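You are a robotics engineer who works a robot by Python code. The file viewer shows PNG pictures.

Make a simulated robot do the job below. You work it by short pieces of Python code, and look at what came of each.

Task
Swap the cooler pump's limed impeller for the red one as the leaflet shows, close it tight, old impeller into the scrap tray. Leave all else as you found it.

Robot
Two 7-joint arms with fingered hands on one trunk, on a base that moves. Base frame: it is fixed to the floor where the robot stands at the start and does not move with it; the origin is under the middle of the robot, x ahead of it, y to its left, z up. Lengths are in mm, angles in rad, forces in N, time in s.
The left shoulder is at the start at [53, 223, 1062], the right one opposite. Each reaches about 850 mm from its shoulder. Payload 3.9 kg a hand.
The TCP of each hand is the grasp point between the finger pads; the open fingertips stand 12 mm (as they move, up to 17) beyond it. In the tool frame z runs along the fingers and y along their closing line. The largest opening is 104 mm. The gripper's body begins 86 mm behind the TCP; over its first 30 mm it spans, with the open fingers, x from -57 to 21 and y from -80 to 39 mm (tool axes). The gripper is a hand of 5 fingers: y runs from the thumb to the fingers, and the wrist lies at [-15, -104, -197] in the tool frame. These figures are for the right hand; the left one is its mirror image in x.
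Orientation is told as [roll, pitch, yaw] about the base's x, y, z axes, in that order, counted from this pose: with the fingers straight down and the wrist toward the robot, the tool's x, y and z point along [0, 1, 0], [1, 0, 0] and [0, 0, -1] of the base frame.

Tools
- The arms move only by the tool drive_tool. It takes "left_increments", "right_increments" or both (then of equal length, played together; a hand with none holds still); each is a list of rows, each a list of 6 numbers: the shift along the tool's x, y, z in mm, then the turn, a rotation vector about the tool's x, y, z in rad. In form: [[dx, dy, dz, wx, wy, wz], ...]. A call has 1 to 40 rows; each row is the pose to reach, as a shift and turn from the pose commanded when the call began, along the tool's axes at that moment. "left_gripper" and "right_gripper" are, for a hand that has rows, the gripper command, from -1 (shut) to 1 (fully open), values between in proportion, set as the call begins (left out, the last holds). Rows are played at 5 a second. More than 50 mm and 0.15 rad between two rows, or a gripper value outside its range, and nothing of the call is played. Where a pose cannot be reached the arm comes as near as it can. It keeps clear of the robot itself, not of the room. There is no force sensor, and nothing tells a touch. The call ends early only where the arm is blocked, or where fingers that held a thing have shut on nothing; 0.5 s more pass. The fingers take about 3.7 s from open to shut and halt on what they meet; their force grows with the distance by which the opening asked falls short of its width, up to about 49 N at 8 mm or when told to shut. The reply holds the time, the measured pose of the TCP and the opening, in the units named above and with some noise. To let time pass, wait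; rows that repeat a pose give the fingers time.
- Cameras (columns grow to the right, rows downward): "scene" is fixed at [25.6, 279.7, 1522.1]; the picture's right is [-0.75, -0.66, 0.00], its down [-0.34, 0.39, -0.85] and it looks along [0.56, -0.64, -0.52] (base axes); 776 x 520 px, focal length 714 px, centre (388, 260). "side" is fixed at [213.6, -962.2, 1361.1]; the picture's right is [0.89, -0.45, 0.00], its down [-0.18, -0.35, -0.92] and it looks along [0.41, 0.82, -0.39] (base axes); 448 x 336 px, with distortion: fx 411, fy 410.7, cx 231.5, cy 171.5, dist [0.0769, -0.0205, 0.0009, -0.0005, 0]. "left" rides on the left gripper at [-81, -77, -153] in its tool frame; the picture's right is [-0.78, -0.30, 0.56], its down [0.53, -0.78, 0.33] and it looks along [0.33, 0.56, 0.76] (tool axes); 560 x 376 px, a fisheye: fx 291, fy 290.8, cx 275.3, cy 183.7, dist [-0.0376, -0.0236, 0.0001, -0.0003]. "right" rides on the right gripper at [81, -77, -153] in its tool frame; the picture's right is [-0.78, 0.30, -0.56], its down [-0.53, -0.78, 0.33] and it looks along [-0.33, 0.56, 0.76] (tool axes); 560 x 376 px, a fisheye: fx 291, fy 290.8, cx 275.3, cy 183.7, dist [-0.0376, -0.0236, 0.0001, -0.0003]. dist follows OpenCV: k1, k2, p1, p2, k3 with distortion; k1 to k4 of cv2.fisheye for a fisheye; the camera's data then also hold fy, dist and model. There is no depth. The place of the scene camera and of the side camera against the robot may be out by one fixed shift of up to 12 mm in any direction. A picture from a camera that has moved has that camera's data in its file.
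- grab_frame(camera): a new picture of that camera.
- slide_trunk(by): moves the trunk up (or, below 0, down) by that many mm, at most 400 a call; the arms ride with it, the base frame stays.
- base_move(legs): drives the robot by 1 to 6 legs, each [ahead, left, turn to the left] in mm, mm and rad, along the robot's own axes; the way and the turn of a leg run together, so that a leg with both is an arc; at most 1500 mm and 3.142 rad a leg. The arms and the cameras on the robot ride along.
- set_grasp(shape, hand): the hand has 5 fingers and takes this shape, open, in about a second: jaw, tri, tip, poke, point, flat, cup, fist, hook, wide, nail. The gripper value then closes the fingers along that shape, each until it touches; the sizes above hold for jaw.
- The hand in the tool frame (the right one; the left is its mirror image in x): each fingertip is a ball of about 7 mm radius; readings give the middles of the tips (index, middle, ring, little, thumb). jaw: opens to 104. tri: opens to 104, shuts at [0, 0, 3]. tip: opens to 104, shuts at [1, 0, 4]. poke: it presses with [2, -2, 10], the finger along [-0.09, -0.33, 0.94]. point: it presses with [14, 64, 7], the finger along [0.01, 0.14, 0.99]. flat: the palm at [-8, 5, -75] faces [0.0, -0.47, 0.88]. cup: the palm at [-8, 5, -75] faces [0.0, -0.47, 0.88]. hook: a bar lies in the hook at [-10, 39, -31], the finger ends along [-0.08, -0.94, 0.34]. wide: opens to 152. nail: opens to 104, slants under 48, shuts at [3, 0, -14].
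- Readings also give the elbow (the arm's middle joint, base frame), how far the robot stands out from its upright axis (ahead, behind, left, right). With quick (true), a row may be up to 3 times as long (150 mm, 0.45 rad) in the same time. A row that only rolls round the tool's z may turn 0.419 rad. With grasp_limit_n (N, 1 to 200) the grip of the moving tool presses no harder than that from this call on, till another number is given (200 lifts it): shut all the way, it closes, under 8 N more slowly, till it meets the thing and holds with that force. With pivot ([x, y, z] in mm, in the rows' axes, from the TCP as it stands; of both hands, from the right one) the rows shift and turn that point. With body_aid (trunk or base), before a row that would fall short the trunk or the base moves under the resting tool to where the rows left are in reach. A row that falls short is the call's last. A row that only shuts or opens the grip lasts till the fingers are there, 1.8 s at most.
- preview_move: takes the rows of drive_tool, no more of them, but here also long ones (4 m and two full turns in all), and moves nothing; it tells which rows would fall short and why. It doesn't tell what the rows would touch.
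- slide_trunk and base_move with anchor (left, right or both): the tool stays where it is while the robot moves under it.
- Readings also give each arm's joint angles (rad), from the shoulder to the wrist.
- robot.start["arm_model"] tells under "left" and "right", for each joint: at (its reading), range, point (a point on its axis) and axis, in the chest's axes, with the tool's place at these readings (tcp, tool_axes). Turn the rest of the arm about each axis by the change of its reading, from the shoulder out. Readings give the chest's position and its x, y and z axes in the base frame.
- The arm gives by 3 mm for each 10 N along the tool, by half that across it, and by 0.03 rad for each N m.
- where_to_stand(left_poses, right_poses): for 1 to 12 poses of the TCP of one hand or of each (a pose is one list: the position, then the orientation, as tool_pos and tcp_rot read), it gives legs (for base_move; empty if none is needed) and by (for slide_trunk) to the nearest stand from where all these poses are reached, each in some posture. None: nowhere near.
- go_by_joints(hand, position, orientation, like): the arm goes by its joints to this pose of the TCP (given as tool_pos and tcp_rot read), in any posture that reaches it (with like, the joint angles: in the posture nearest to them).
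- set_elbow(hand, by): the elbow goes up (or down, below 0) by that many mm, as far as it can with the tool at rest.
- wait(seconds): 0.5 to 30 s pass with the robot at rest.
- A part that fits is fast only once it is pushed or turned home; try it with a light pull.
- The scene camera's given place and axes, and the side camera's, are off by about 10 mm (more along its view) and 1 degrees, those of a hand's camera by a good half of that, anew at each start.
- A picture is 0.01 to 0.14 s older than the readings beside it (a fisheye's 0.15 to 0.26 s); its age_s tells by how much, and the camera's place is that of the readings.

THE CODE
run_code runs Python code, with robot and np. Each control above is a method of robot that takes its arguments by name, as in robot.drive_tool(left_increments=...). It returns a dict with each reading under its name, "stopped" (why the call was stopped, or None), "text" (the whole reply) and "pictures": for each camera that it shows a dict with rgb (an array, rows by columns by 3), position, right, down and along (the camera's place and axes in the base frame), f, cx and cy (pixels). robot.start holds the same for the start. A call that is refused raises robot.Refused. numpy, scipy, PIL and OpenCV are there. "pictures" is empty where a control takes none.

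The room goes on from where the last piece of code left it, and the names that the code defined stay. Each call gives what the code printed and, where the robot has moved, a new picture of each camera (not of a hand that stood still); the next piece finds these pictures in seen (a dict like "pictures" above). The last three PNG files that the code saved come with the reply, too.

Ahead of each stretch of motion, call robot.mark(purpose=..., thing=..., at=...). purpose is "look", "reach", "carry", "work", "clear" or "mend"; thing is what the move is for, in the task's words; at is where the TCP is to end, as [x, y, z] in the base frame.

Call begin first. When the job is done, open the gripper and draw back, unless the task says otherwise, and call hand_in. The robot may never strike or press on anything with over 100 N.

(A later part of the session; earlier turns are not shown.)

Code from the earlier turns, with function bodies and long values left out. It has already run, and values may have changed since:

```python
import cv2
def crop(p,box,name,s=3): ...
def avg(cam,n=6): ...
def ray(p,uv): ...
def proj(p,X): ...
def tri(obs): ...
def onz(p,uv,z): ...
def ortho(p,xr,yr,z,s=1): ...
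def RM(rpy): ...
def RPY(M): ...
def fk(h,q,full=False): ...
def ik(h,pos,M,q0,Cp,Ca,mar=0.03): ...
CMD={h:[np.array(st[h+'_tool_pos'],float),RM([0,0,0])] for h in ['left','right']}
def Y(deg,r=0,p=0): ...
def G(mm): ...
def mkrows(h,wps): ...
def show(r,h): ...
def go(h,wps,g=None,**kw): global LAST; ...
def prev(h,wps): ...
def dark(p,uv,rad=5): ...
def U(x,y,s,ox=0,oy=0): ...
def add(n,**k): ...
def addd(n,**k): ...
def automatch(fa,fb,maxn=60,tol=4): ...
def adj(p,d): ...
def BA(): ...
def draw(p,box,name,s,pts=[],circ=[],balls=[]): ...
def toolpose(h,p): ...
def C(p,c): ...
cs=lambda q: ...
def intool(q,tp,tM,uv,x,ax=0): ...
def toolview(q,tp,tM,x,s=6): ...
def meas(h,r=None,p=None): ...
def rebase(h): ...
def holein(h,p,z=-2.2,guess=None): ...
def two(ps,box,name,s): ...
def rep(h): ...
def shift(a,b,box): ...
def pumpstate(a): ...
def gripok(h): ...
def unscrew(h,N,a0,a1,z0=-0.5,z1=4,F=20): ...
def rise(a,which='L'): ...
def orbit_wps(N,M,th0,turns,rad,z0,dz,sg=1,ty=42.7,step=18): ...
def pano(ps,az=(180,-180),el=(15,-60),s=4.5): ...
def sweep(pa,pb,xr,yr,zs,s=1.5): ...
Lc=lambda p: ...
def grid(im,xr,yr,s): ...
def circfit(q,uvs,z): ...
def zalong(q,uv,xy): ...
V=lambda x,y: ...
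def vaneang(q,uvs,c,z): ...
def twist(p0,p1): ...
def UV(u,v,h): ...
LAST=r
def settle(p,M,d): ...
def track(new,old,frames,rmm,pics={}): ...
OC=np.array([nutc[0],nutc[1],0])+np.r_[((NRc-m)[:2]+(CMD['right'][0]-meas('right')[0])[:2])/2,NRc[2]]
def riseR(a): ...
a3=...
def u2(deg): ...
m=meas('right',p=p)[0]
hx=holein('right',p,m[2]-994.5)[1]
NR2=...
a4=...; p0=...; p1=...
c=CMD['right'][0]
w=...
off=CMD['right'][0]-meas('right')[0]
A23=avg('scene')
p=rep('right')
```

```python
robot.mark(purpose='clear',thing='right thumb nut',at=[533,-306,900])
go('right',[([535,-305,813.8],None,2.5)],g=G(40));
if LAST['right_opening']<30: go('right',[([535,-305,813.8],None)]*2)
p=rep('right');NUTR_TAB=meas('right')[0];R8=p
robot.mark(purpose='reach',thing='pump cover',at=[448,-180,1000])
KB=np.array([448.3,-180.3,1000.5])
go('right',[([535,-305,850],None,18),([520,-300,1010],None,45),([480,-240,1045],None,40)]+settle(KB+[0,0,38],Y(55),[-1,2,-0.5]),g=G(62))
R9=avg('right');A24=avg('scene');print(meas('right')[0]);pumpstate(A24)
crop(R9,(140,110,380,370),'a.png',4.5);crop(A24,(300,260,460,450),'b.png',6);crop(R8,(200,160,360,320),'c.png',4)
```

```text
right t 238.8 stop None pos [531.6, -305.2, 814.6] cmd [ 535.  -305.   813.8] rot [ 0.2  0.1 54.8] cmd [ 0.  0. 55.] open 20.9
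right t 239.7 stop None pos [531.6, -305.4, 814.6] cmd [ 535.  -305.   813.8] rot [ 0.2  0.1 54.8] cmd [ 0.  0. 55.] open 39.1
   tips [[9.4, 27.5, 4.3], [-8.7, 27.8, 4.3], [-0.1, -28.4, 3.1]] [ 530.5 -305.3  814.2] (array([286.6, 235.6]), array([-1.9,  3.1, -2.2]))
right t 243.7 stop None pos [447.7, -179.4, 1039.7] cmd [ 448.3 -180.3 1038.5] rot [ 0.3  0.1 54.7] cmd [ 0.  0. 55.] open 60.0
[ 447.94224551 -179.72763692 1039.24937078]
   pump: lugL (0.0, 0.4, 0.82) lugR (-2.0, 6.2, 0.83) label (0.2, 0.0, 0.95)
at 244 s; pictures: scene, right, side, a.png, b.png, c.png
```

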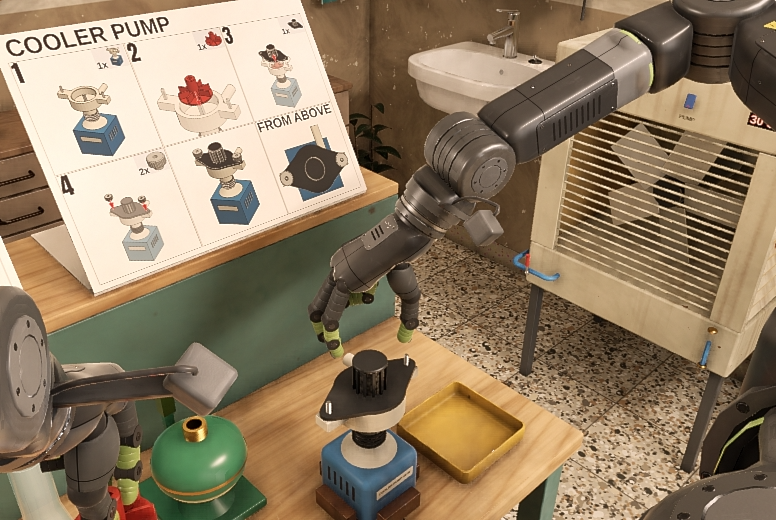

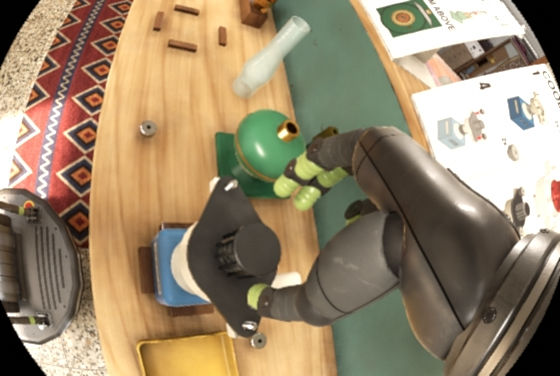

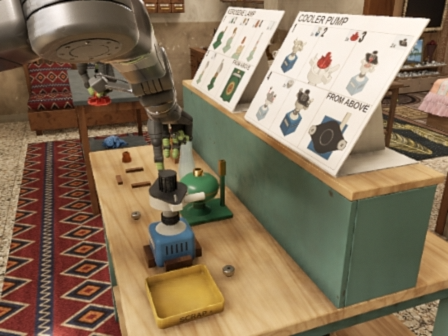

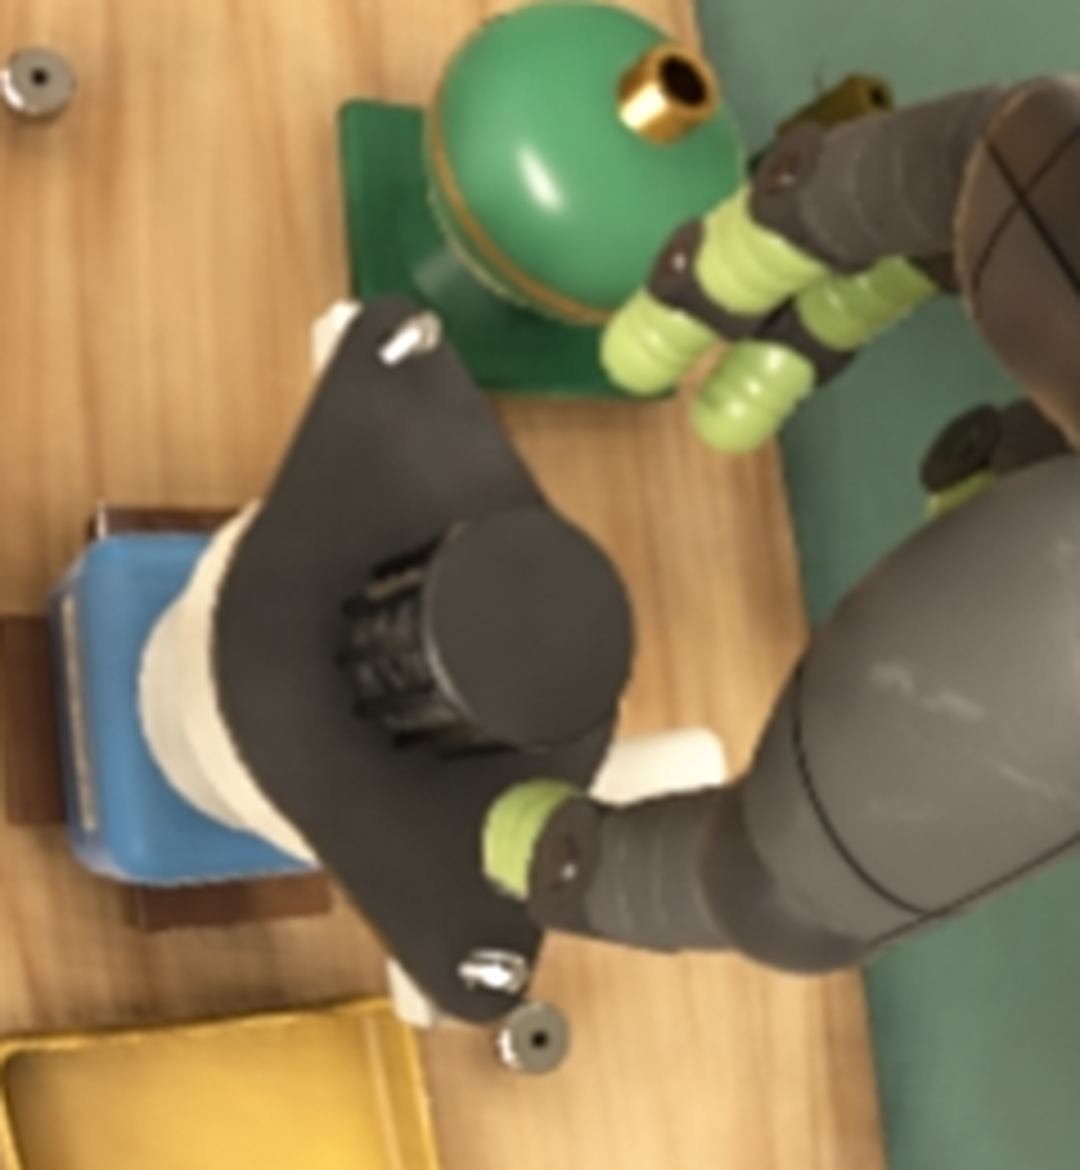

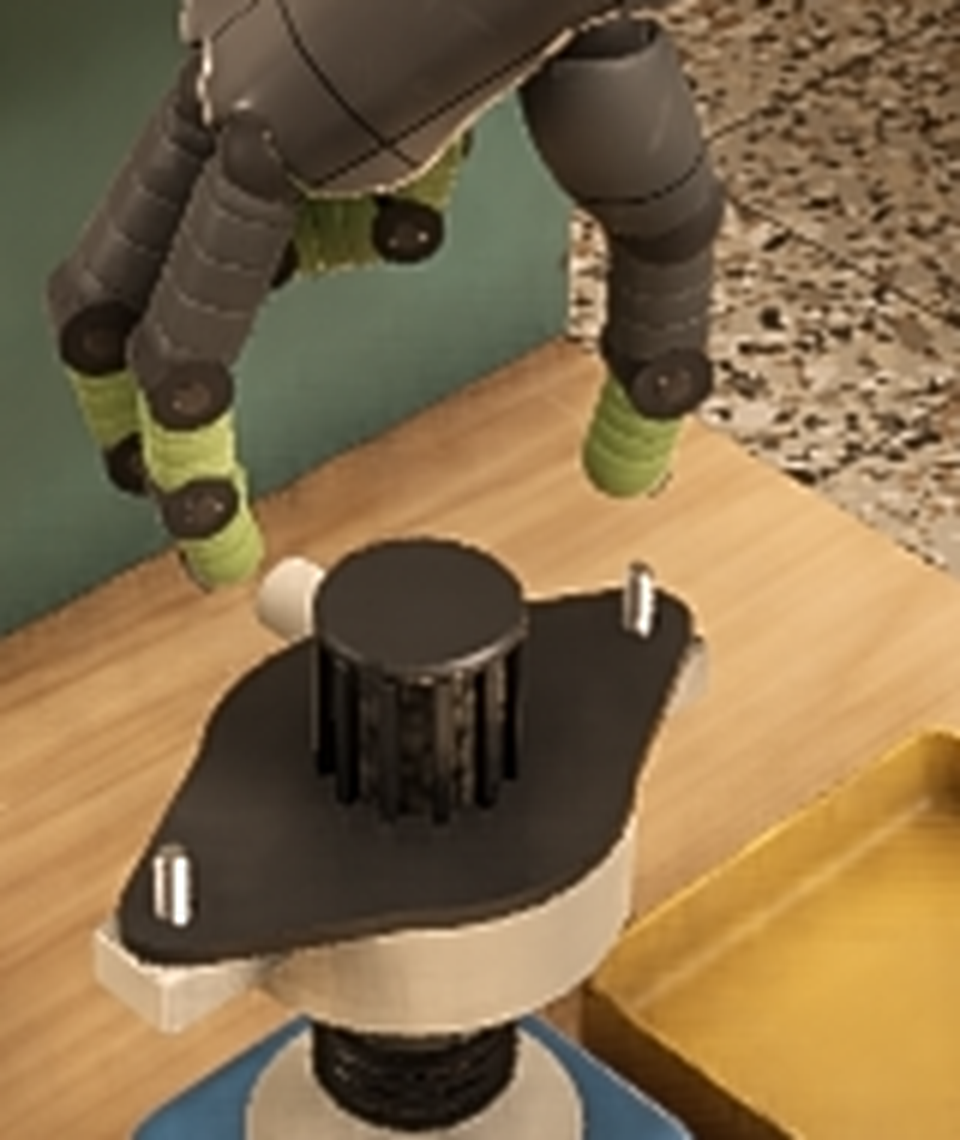

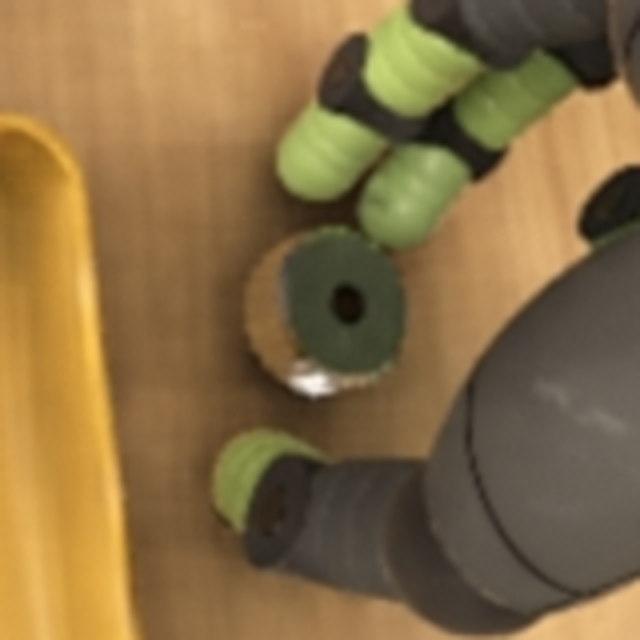

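```python
Rc=lambda p:C(p,'right');Sc=lambda p:C(p,'scene')
X,e=tri([(Rc(R9),U(530,627,4.5,140,110)),(Sc(A24),U(420,607,6,300,260))]);print(X,e)
for nm,ur,us in [('studL',(424,330),(171,853)),('studR',(510,972),(640,570))]: print(nm,tri([(Rc(R9),U(*ur,4.5,140,110)),(Sc(A24),U(*us,6,300,260))]))
rebase('right');KB=np.array([X[0],X[1],1000.])-Y(55)[:,1]*0.4
go('right',[(KB+[0,0,2],Y(55),14),(KB,None,1)],g=G(54));print(meas('right')[0])
go('right',[(KB,None)],g=G(22),grasp_limit_n=18);R10=avg('right');A25=avg('scene');COV0=meas('right');print(COV0[0],LAST['right_fingertips']);pumpstate(A25)
robot.mark(purpose='carry',thing='pump cover to the bench',at=[590,-400,832])
go('right',[(KB+[0,0,6],None,2)]);R11=avg('right');A26=avg('scene');print(meas('right')[0]);pumpstate(A26)
two([R10,R11],(190,120,350,360),'a.png',4.5);two([A25,A26],(305,320,435,450),'b.png',6)
```

```text
[ 448.9 -181.5 1008. ] [0.6, 0.6]
studL (array([ 454.6, -121.9,  983.3]), [1.2, 1.2])
studR (array([ 443.7, -240.3,  984.8]), [0.8, 0.8])
right t 245.2 stop None pos [448.6, -182.0, 1000.0] cmd [ 448.7 -181.8 1000. ] rot [-0.2  0.2 55.2] cmd [ 0.  0. 55.] open 53.6
[ 448.73542977 -181.51954651  999.87385361]
right t 246.5 stop None pos [449.0, -181.9, 1000.0] cmd [ 448.7 -181.8 1000. ] rot [-0.2  0.2 55.1] cmd [ 0.  0. 55.] open 29.2
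[ 449.10728822 -181.46653637  999.89162684] [[9.0, 22.5, 3.7], [-9.2, 20.6, 4.5], [-24.9, -6.8, -61.2], [-34.3, -7.5, -67.4], [-0.4, -22.8, 3.1]]
   pump: lugL (0.4, 0.2, 0.86) lugR (1.4, -2.0, 0.83) label (0.2, 0.0, 0.95)
right t 247.4 stop None pos [448.2, -182.4, 1005.5] cmd [ 448.7 -181.8 1006. ] rot [-0.2  0.2 55.2] cmd [ 0.  0. 55.] open 29.0
[ 448.66982575 -182.23856874 1005.43498153]
   pump: lugL (-0.2, 0.4, 0.7) lugR (-3.0, 6.4, 0.82) label (0.2, 0.0, 0.95)
at 247 s; pictures: scene, right, side, a.png, b.png
```

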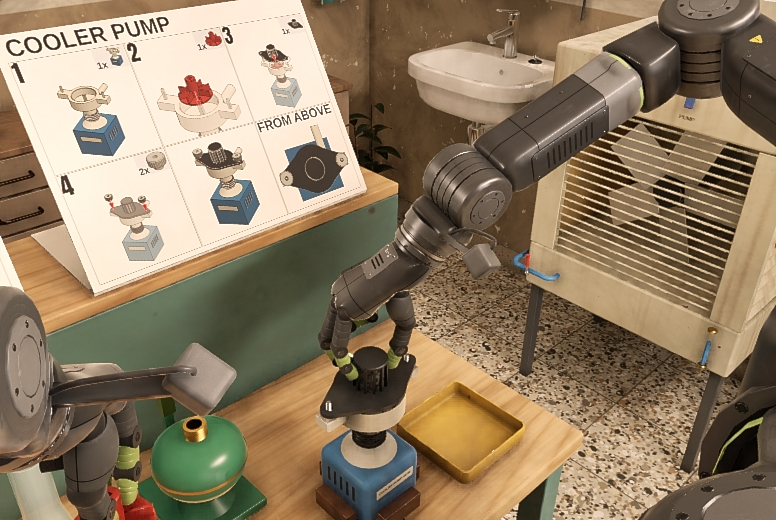

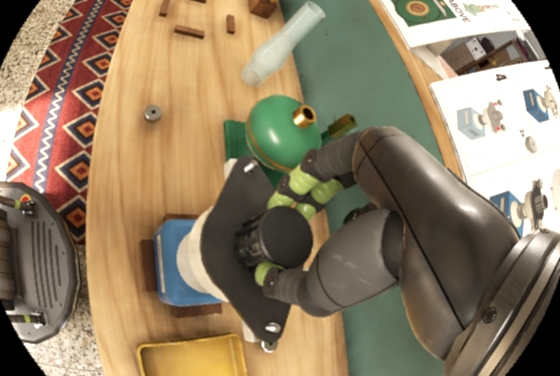

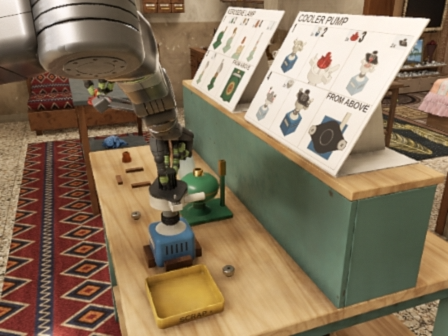

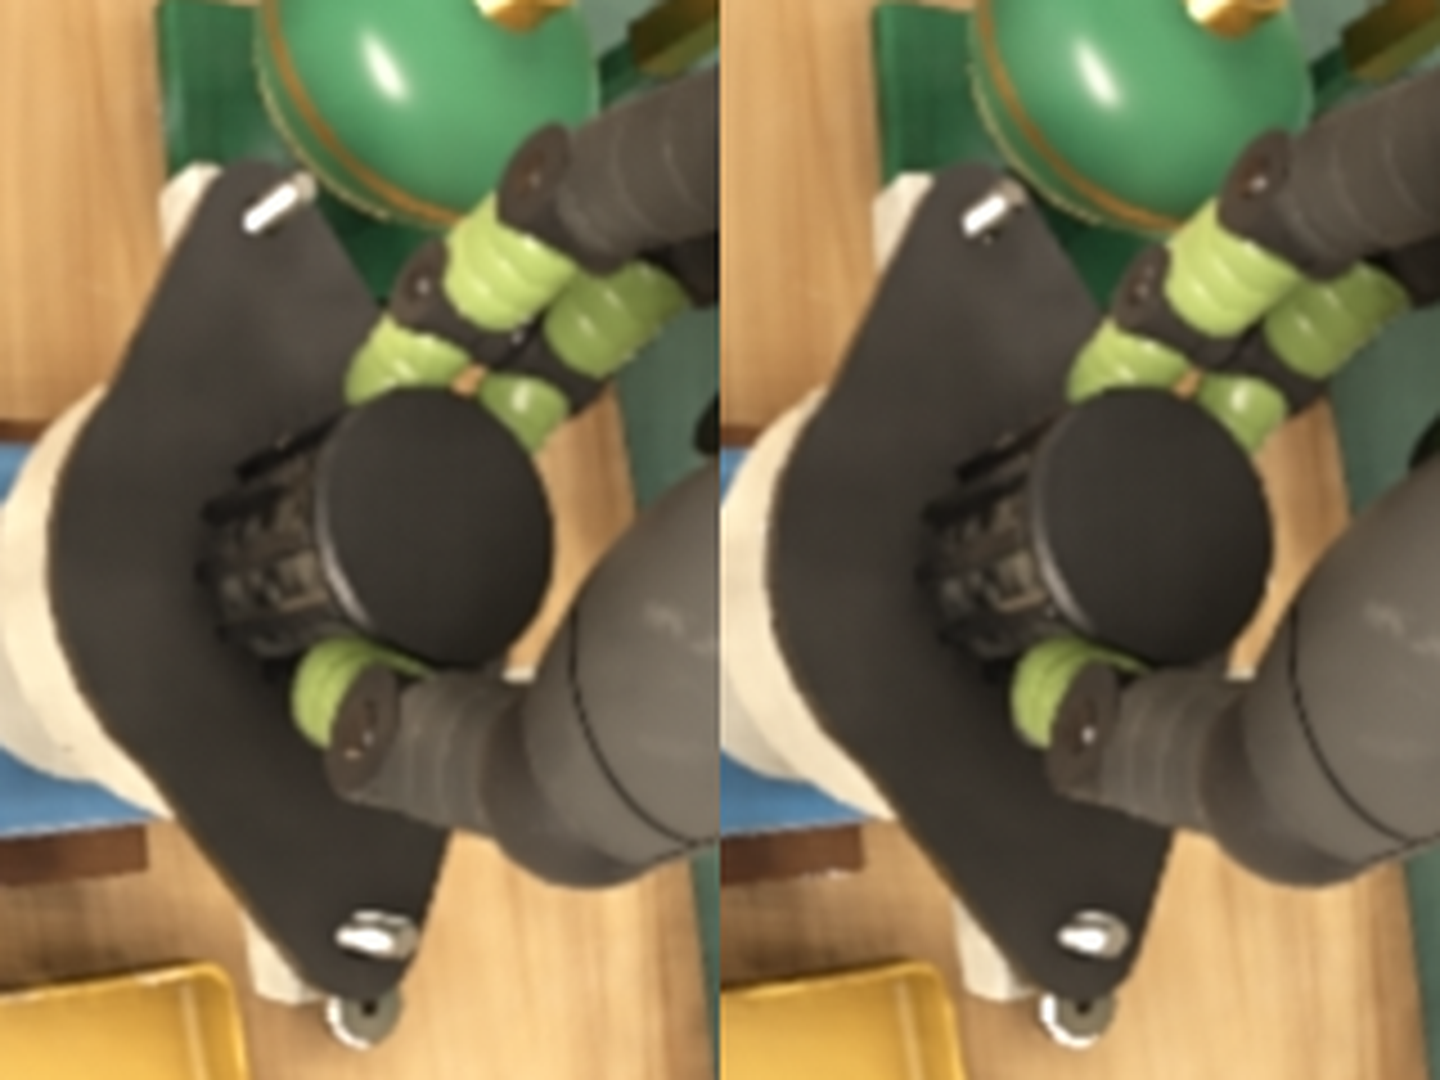

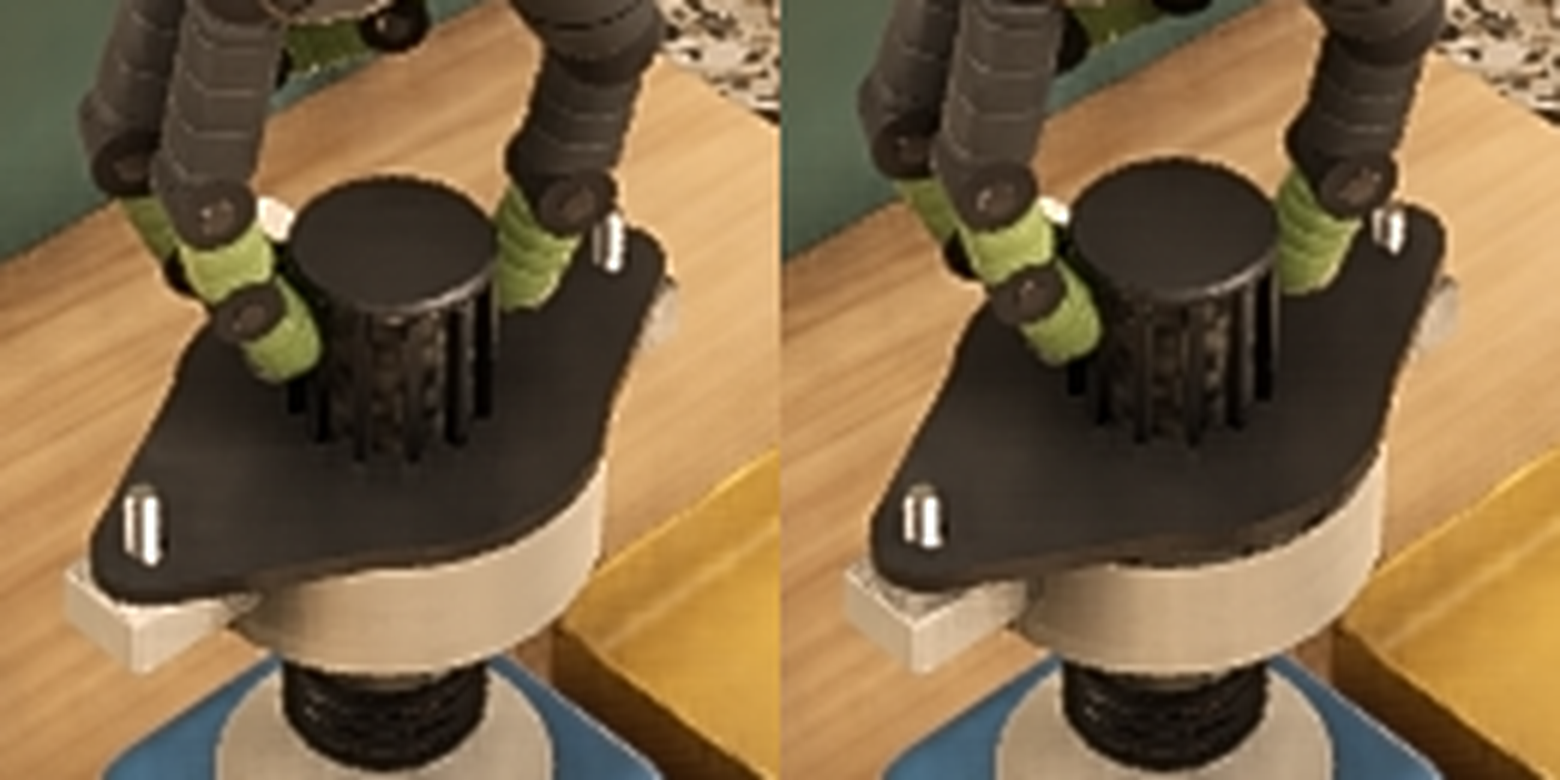

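```python
go('right',[(KB+[0,0,20],None,3.5)]);R12=avg('right');A27=avg('scene');COV1=meas('right');print(COV1[0])
go('right',[(KB+[0,0,42],None,11),([480,-260,1050],None,30),([585,-395,1000],None,40),([585,-400,870],None,40),([585,-400,845],None,13),([585,-400,843],None,1)]);R13=avg('right');A28=avg('scene',10);B28=avg('side');print(meas('right')[0],LAST['right_fingertips'])
two([R12,R13],(190,120,350,360),'a.png',4.5);crop(A28,(305,300,465,450),'b.png',8);crop(B28,(140,170,320,320),'c.png',6)
```

```text
right t 248.6 stop None pos [448.9, -181.8, 1018.4] cmd [ 448.7 -181.8 1020. ] rot [-0.2  0.2 55.2] cmd [ 0.  0. 55.] open 28.9
[ 448.09631887 -182.57433237 1018.28722897]
right t 253.3 stop None pos [585.9, -399.8, 844.1] cmd [ 585. -400.  843.] rot [-0.2  0.2 55.2] cmd [ 0.  0. 55.] open 28.6
[ 586.17097931 -399.63401991  844.61456193] [[9.0, 22.5, 3.7], [-9.2, 20.6, 4.5], [-24.9, -3.7, -66.1], [-37.2, -5.8, -70.8], [0.6, -24.3, 3.4]]
at 253 s; pictures: scene, right, side, a.png, b.png, c.png
```

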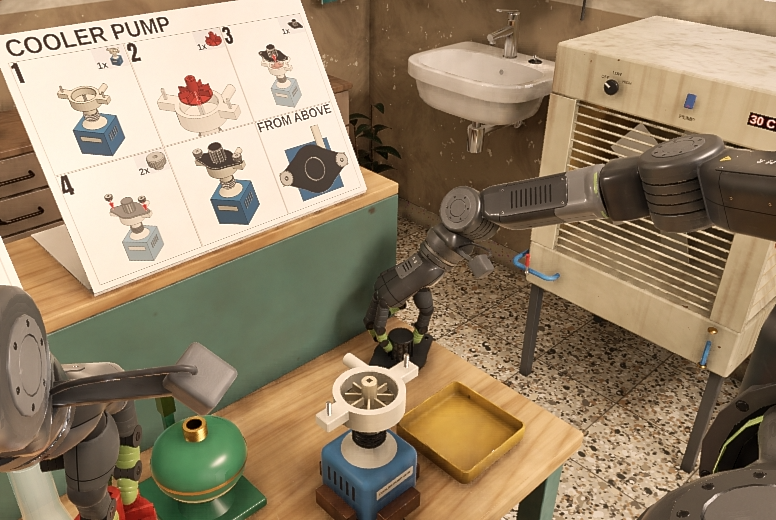

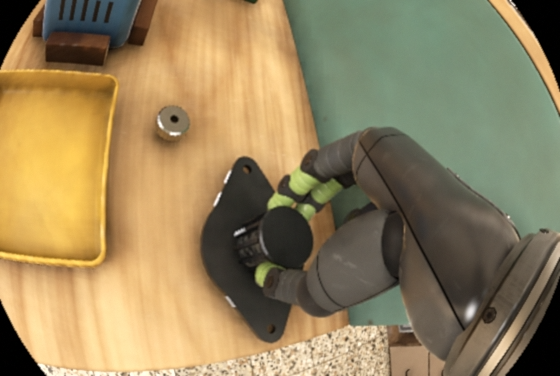

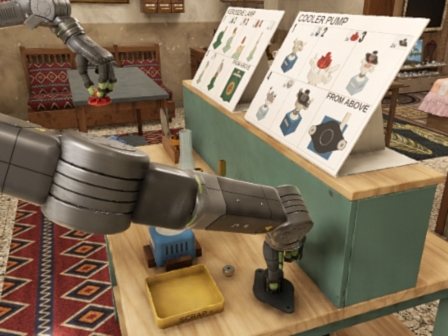

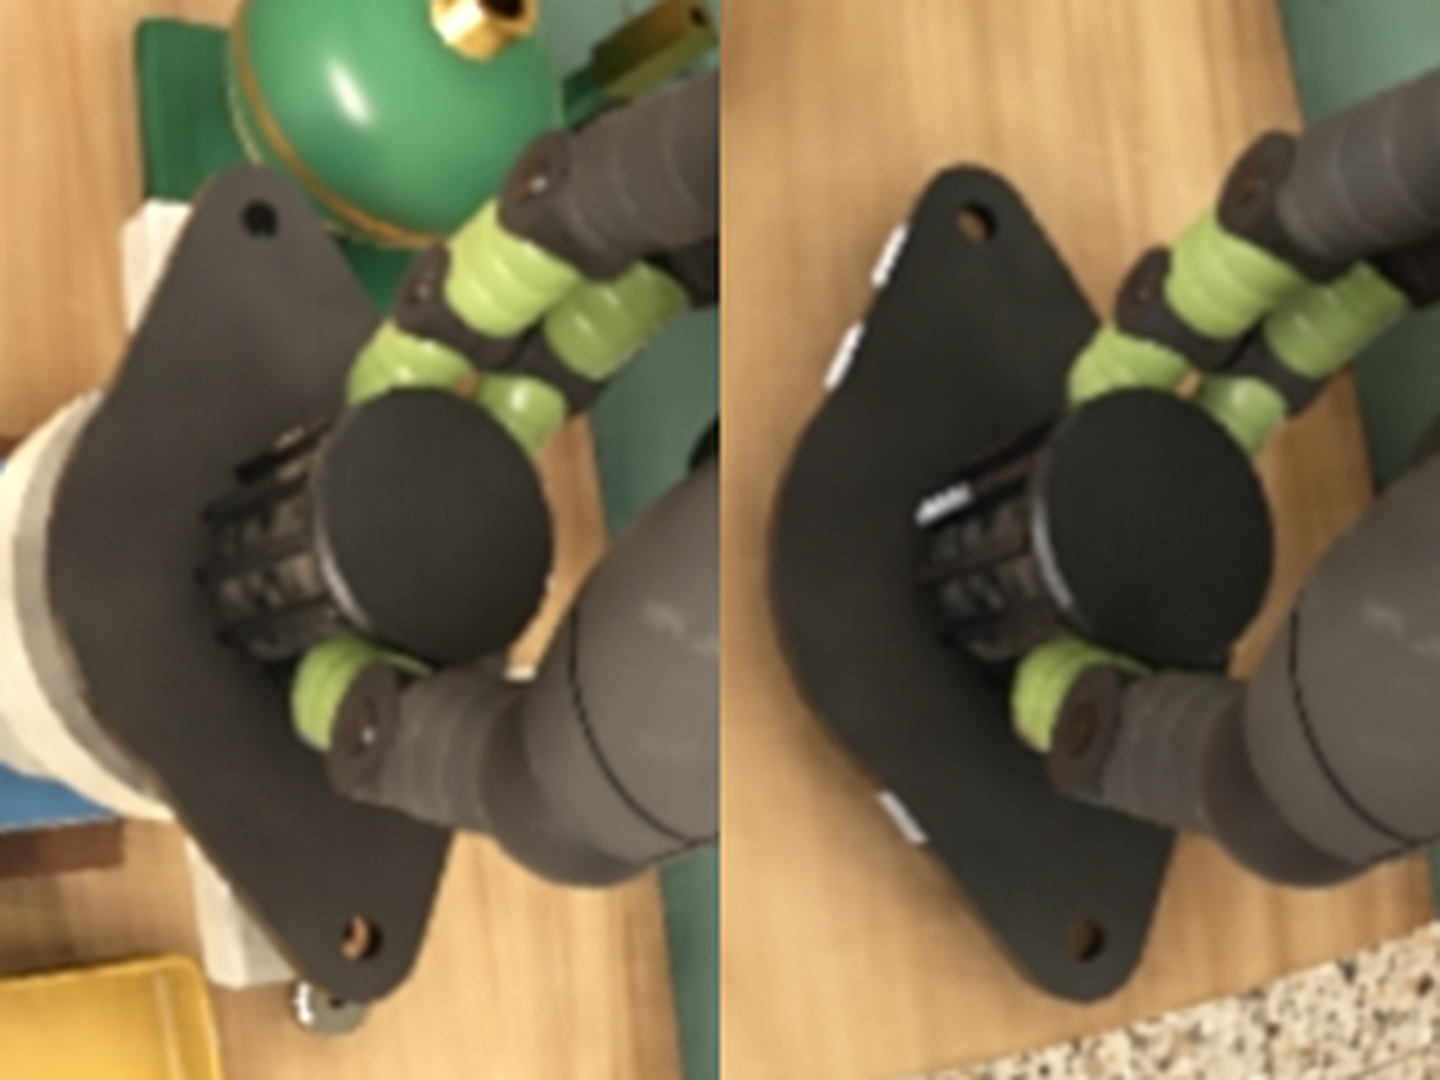

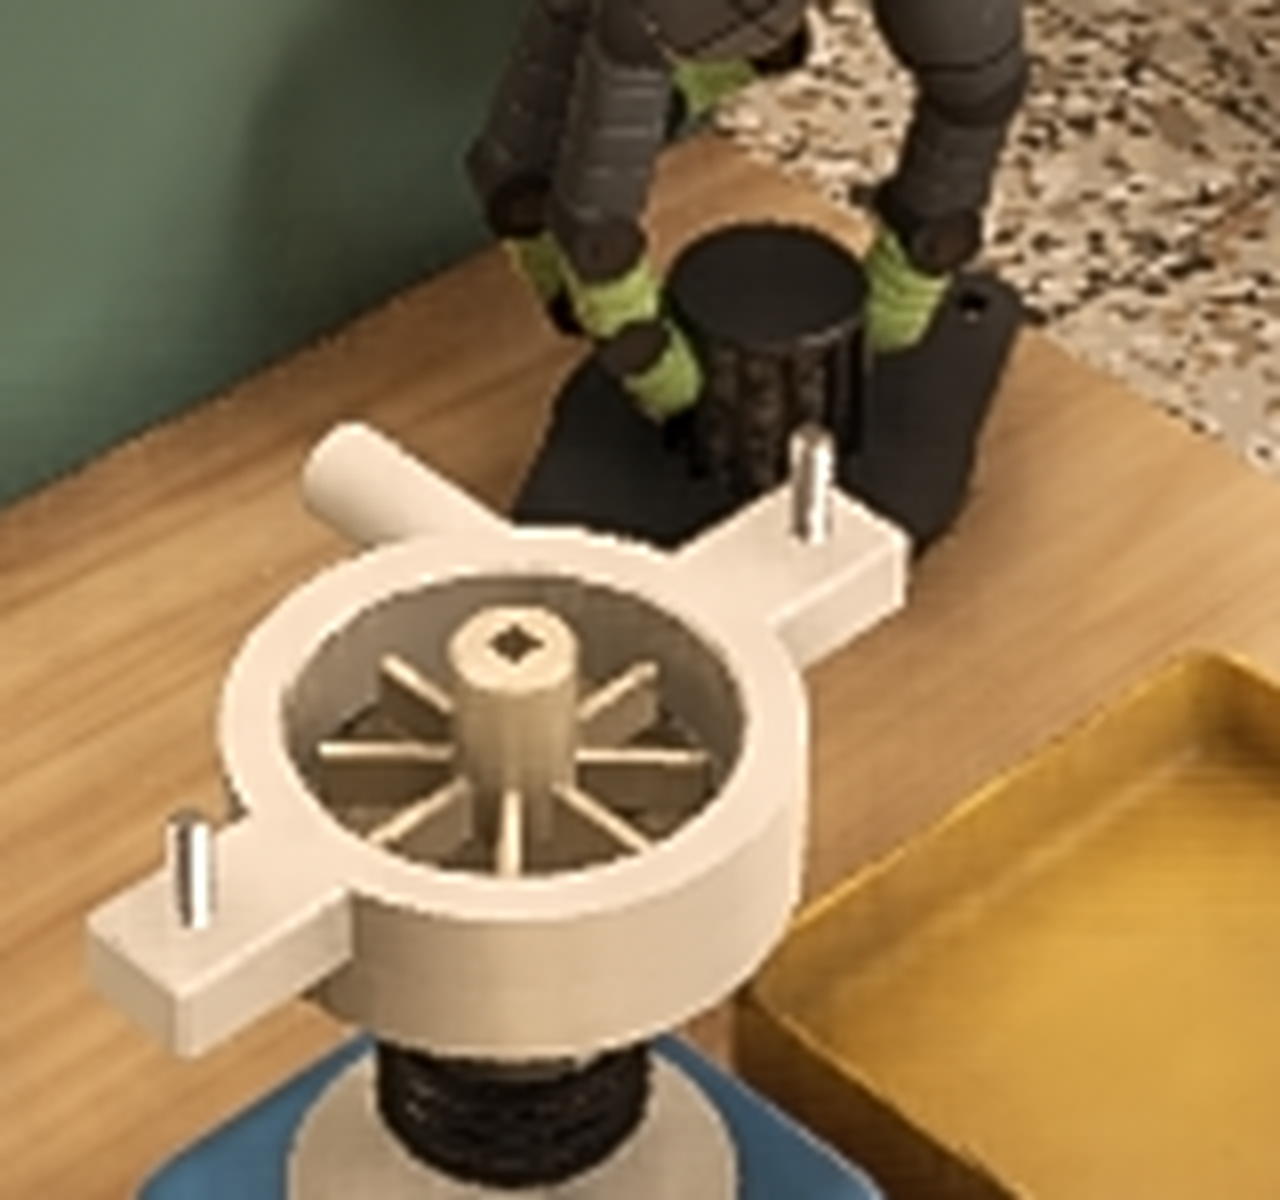

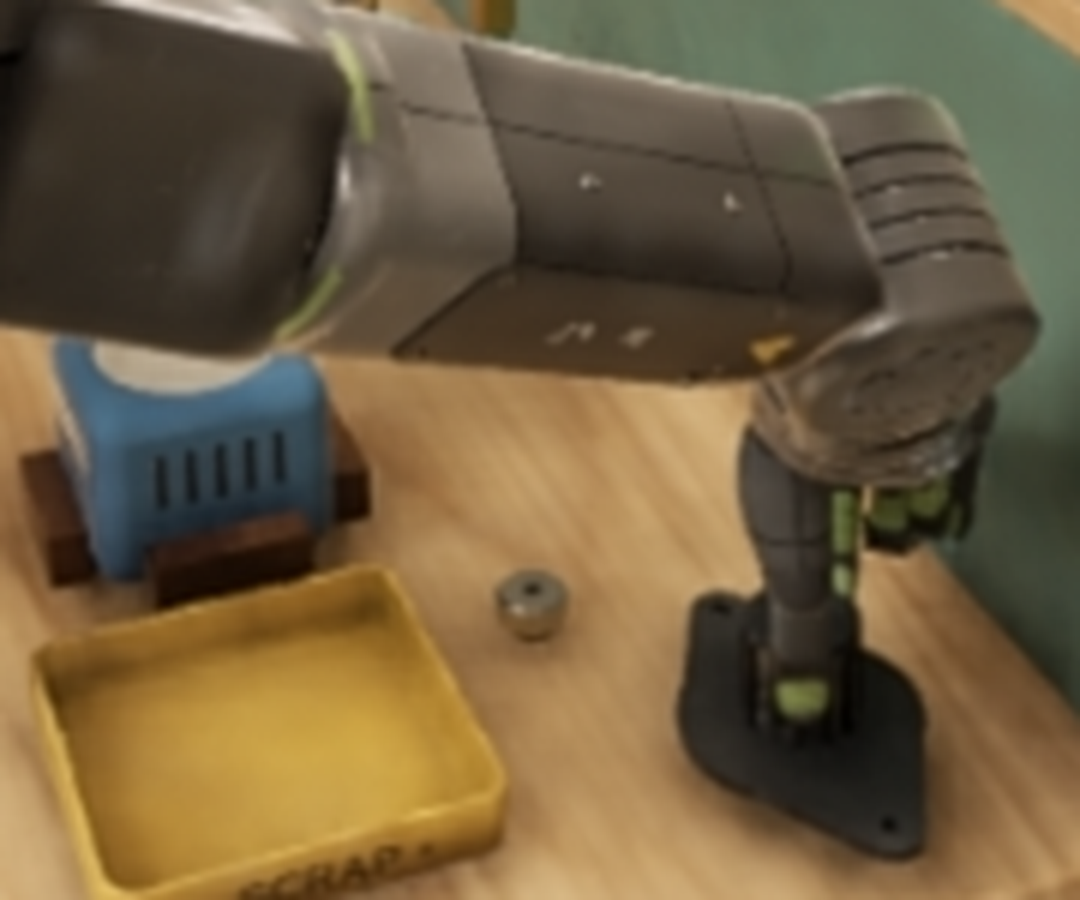

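```python
off=CMD['right'][0][2]-meas('right')[0][2]
for z in [831,828.5,826]:
    go('right',[([585,-400,z+off],None,3)]);lag=meas('right')[0][2]-z;print('lag',lag)
    if lag>1.2:break
R14=avg('right');two([R13,R14],(190,120,350,360),'a.png',4.5)
q=Sc(A28);
print('rim',circfit(q,[U(*a,8,305,300) for a in [(220,720),(260,630),(380,545),(520,527),(808,720),(780,810),(650,900),(520,920),(400,905)]],969))
print('hub',zalong(q,U(515,642,8,305,300),[448.9,-181.2]))
print(vaneang(q,[U(*a,8,305,300) for a in [(320,748),(386,658),(655,665),(702,757)]],np.array([448.9,-181.2]),962))
```

```text
right t 254.7 stop None pos [585.5, -400.7, 834.3] cmd [ 585.  -400.   829.4] rot [-0.2 -0.1 55.2] cmd [ 0.  0. 55.] open 28.9
lag 2.93363086848467
rim (array([ 448.4, -179.5]), 41.9)
hub [ 449.6 -180.6  981. ]
[44.0, -1.1, -96.4, -143.7]
at 255 s; pictures: scene, right, side, a.png
```

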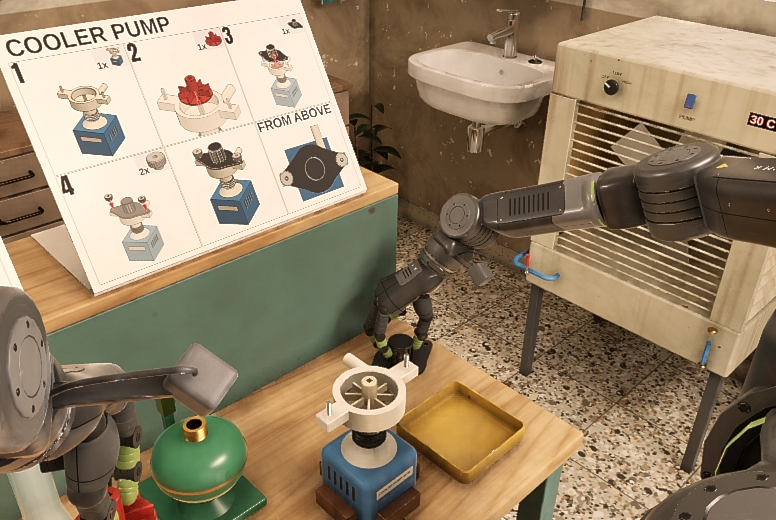

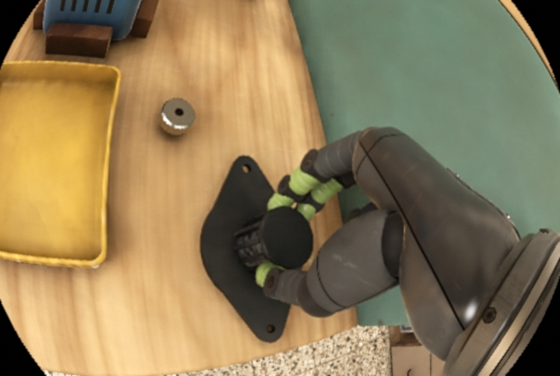

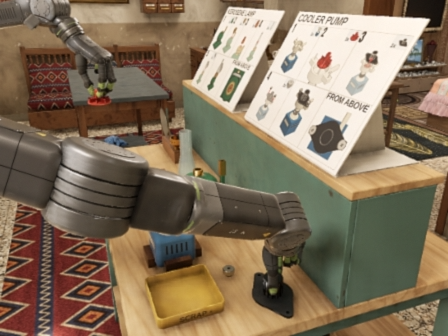

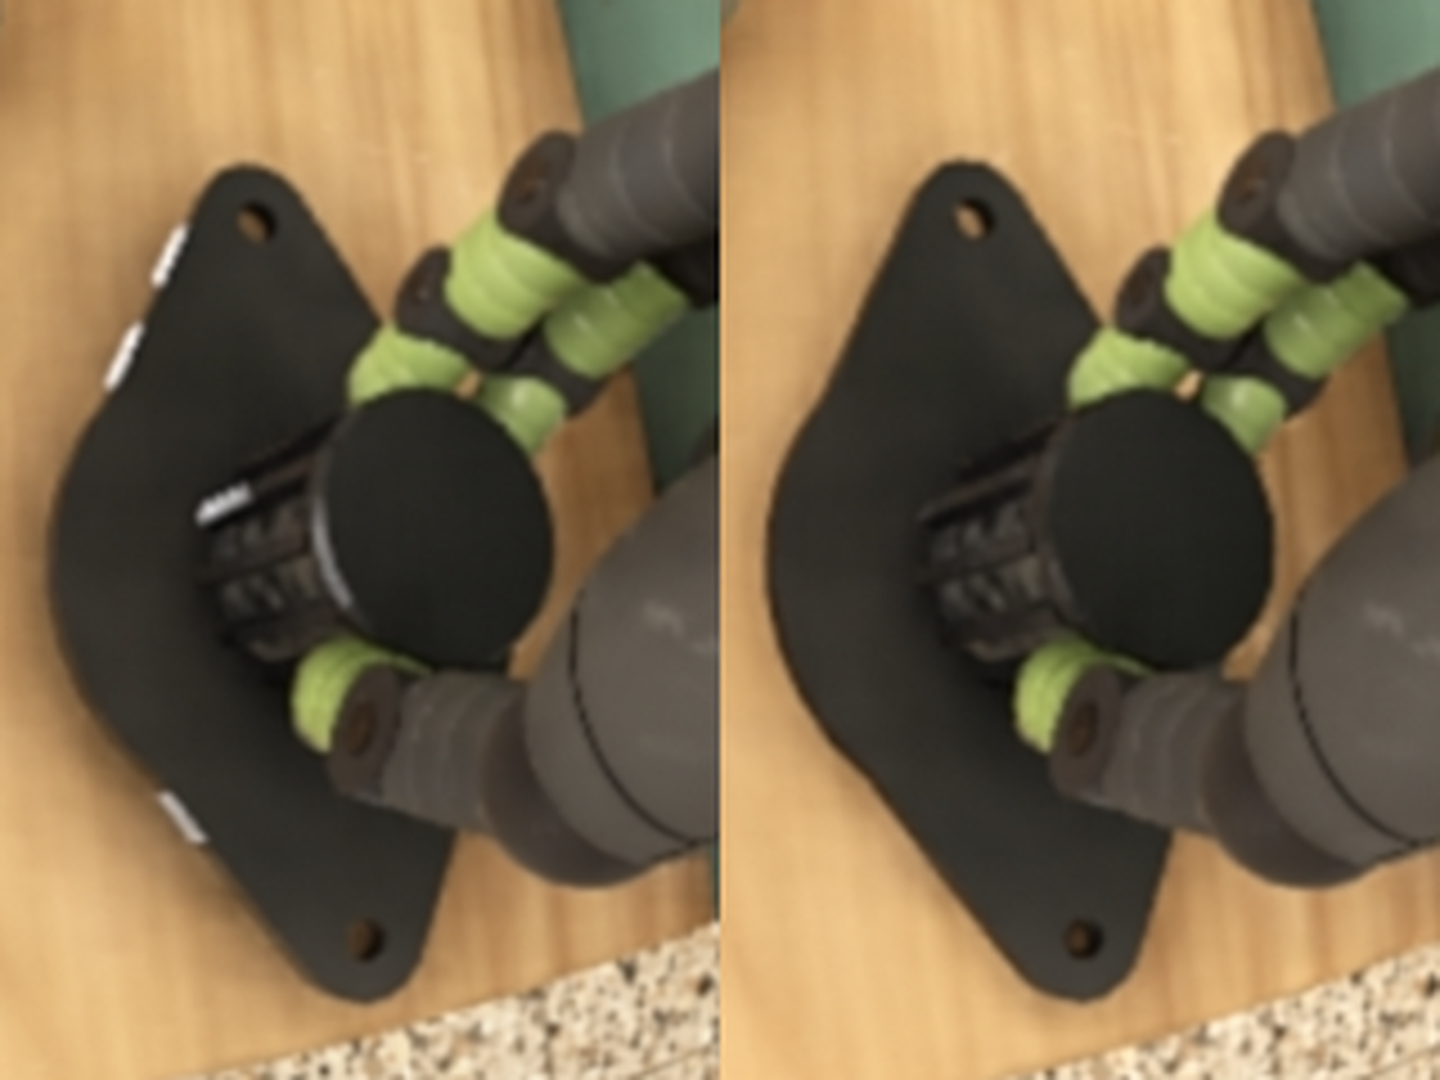

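```python
robot.mark(purpose='clear',thing='pump cover',at=[585,-400,900])
go('right',[([585,-400,832.3],None)]*5,g=G(56));R15=avg('right');COV_TAB=meas('right');print(COV_TAB[0])
robot.mark(purpose='reach',thing='limed impeller',at=[449,-181,976])
HB=np.array([449.2,-181.0,976.])
go('right',[([585,-400,870],None,19)])
go('right',[([555,-350,990],Y(50),45),([490,-260,1030],Y(45),45)]+settle(HB+[0,0,36],Y(40),[-1,2,-0.5]),g=G(29))
R16=avg('right',8);A29=avg('scene');print(meas('right')[0])
crop(R16,(170,150,350,350),'a.png',6);crop(R15,(190,120,350,360),'b.png',3);print(proj(Rc(R16),[449.2,-181,981]))
```

```text
right t 256.1 stop None pos [585.2, -398.8, 833.5] cmd [ 585.  -400.   832.3] rot [-0.1  0.2 55.1] cmd [ 0.  0. 55.] open 55.9
[ 585.1136128  -398.97169801  832.98700109]
right t 257.1 stop None pos [585.7, -400.8, 868.3] cmd [ 585. -400.  870.] rot [-0.1  0.2 55.1] cmd [ 0.  0. 55.] open 56.2
right t 260.3 stop None pos [448.0, -180.8, 1011.2] cmd [ 449.2 -181.  1012. ] rot [-0.2  0.2 40.3] cmd [ 0.  0. 40.] open 28.9
[ 448.11888031 -181.19215402 1011.0805915 ]
[257.85837815 245.27227983]
at 260 s; pictures: scene, right, side, a.png, b.png
```

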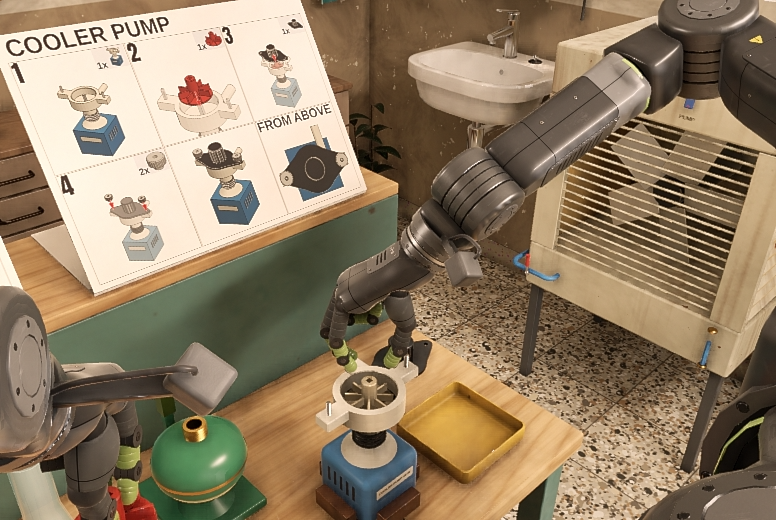

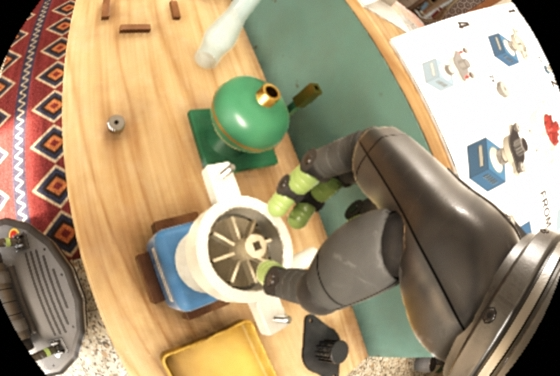

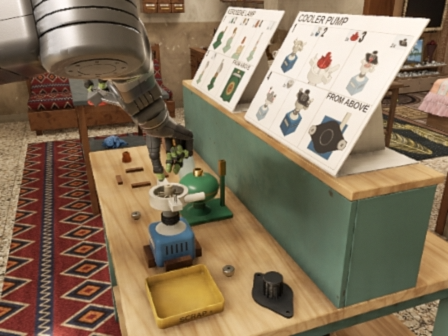

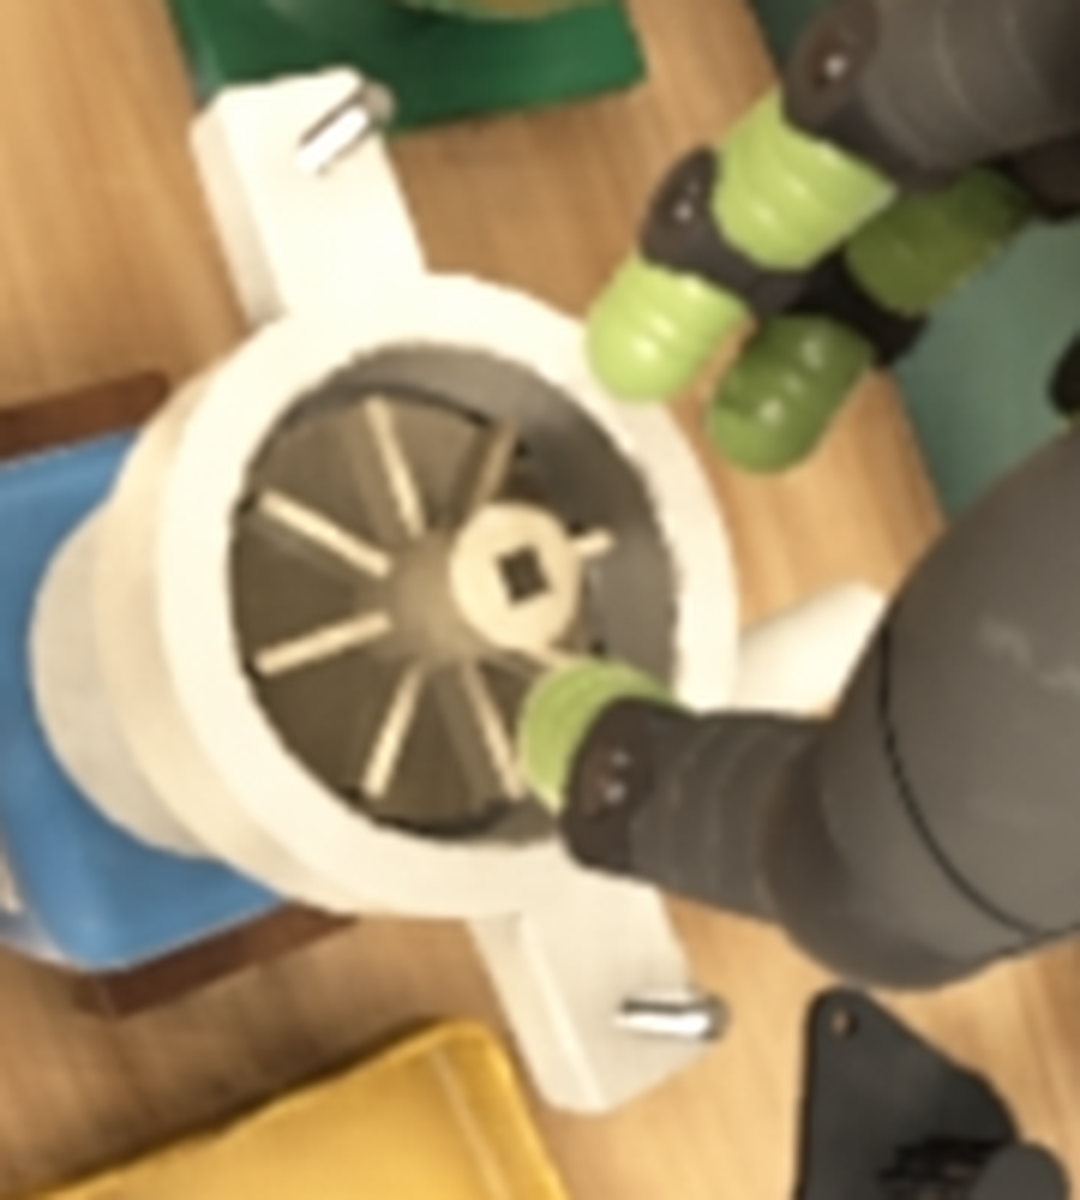

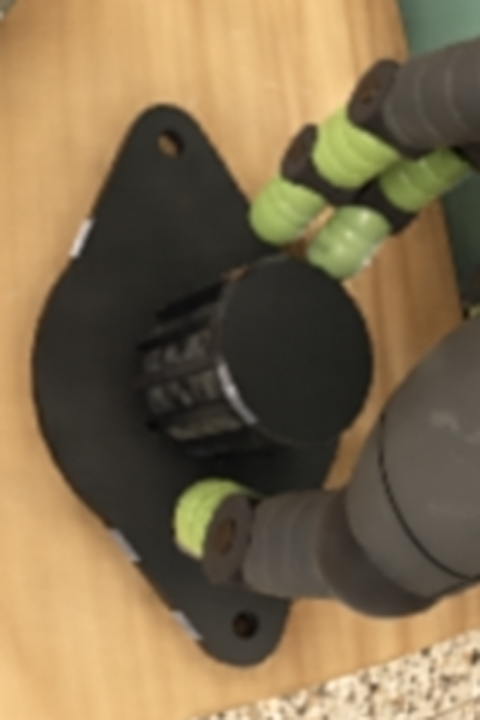

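```python
X,e=tri([(Rc(R16),dark(R16,U(523,575,6,170,150),7)),(Sc(A28),dark(A28,U(515,642,8,305,300),4))]);print(X,e);HUB0=X
def vanefit(q,c,z,sign=1,rr=(12,26),mask=None):
    th=np.arange(0,360,.5);r=np.arange(rr[0],rr[1],.5);T,Rr=np.meshgrid(np.radians(th),r)
    W=np.stack([c[0]+Rr*np.cos(T),c[1]+Rr*np.sin(T),np.full(T.shape,z)],-1).reshape(-1,3);uv=proj(q,W).astype(np.float32).reshape(T.shape+(2,))
    g=cv2.remap(q['rgb'].astype(np.float32)[...,0],uv[...,0],uv[...,1],cv2.INTER_CUBIC).mean(0)
    g=g-np.real(np.fft.ifft(np.fft.fft(g)*np.exp(-(np.fft.fftfreq(720)*720/14)**2)));f=g.reshape(8,90).mean(0);return th[np.argmax(f)],round(float(f.max()),1)
for z in (960,961,962,963,964):print(z,vanefit(Rc(R16),X,z),vanefit(Sc(A28),X,z))
rebase('right');HB=np.array([X[0],X[1],976.])+Y(40)[:,1]*0.5
go('right',[(HB+[0,0,2],Y(40),12),(HB,None,1)]);print(meas('right')[0],holein('right',avg('right',3),-5))
go('right',[(HB,None)],g=-1,grasp_limit_n=22);R17=rep('right');A30=avg('scene');pumpstate(A30)
robot.mark(purpose='work',thing='limed impeller: pull off the shaft',at=(HB+[0,0,45]).tolist())
go('right',[(HB+[0,0,5],None,1.7)]);R18=rep('right');A31=avg('scene');pumpstate(A31)
two([R17,R18],(190,150,350,330),'a.png',5);two([A30,A31],(305,320,435,450),'b.png',6)
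```

```text
[ 449.1 -180.6  980.6] [0.5, 0.5]
960 (np.float64(40.5), 41.5) (np.float64(40.5), 49.6)
961 (np.float64(40.5), 33.5) (np.float64(40.0), 53.2)
962 (np.float64(41.0), 21.7) (np.float64(37.5), 20.6)
963 (np.float64(42.5), 11.5) (np.float64(34.5), 13.3)
964 (np.float64(43.5), 6.2) (np.float64(4.5), 12.2)
right t 261.7 stop None pos [451.0, -180.6, 975.6] cmd [ 449.5 -180.3  976. ] rot [ 0.1  0.1 39.6] cmd [ 0.  0. 40.] open 28.9
[ 450.96216629 -180.48462579  974.87526641] (array([283.1, 242.1]), array([ 0.7, -3.5, -5. ]))
right t 263.4 stop None pos [450.9, -180.7, 975.8] cmd [ 449.5 -180.3  976. ] rot [ 0.1  0.1 39.6] cmd [ 0.  0. 40.] open 8.3
   tips [[9.0, 7.8, 4.3], [-8.2, 7.5, 3.4], [-1.3, -15.6, 2.9]] [ 450.9 -180.6  975.1] (array([282.7, 240.6]), array([-0.3, -1.3, -2.2]))
   pump: lugL (-1.6, -6.0, 0.29) lugR (12.0, -3.6, 0.75) label (0.2, 0.0, 0.94)
right t 264.6 stop None pos [448.9, -180.5, 980.9] cmd [ 449.5 -180.3  981. ] rot [-0.1  0.  39.6] cmd [ 0.  0. 40.] open 6.9
   tips [[10.2, 9.0, 3.6], [-8.7, 7.1, 3.2], [-0.1, -15.1, 2.5]] [ 449.6 -180.1  981. ] (array([283.4, 239.5]), array([-0.6, -0.4, -2.2]))
   pump: lugL (-1.6, -6.0, 0.3) lugR (12.0, -3.6, 0.75) label (0.2, 0.0, 0.95)
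at 265 s; pictures: scene, right, side, a.png, b.png
```

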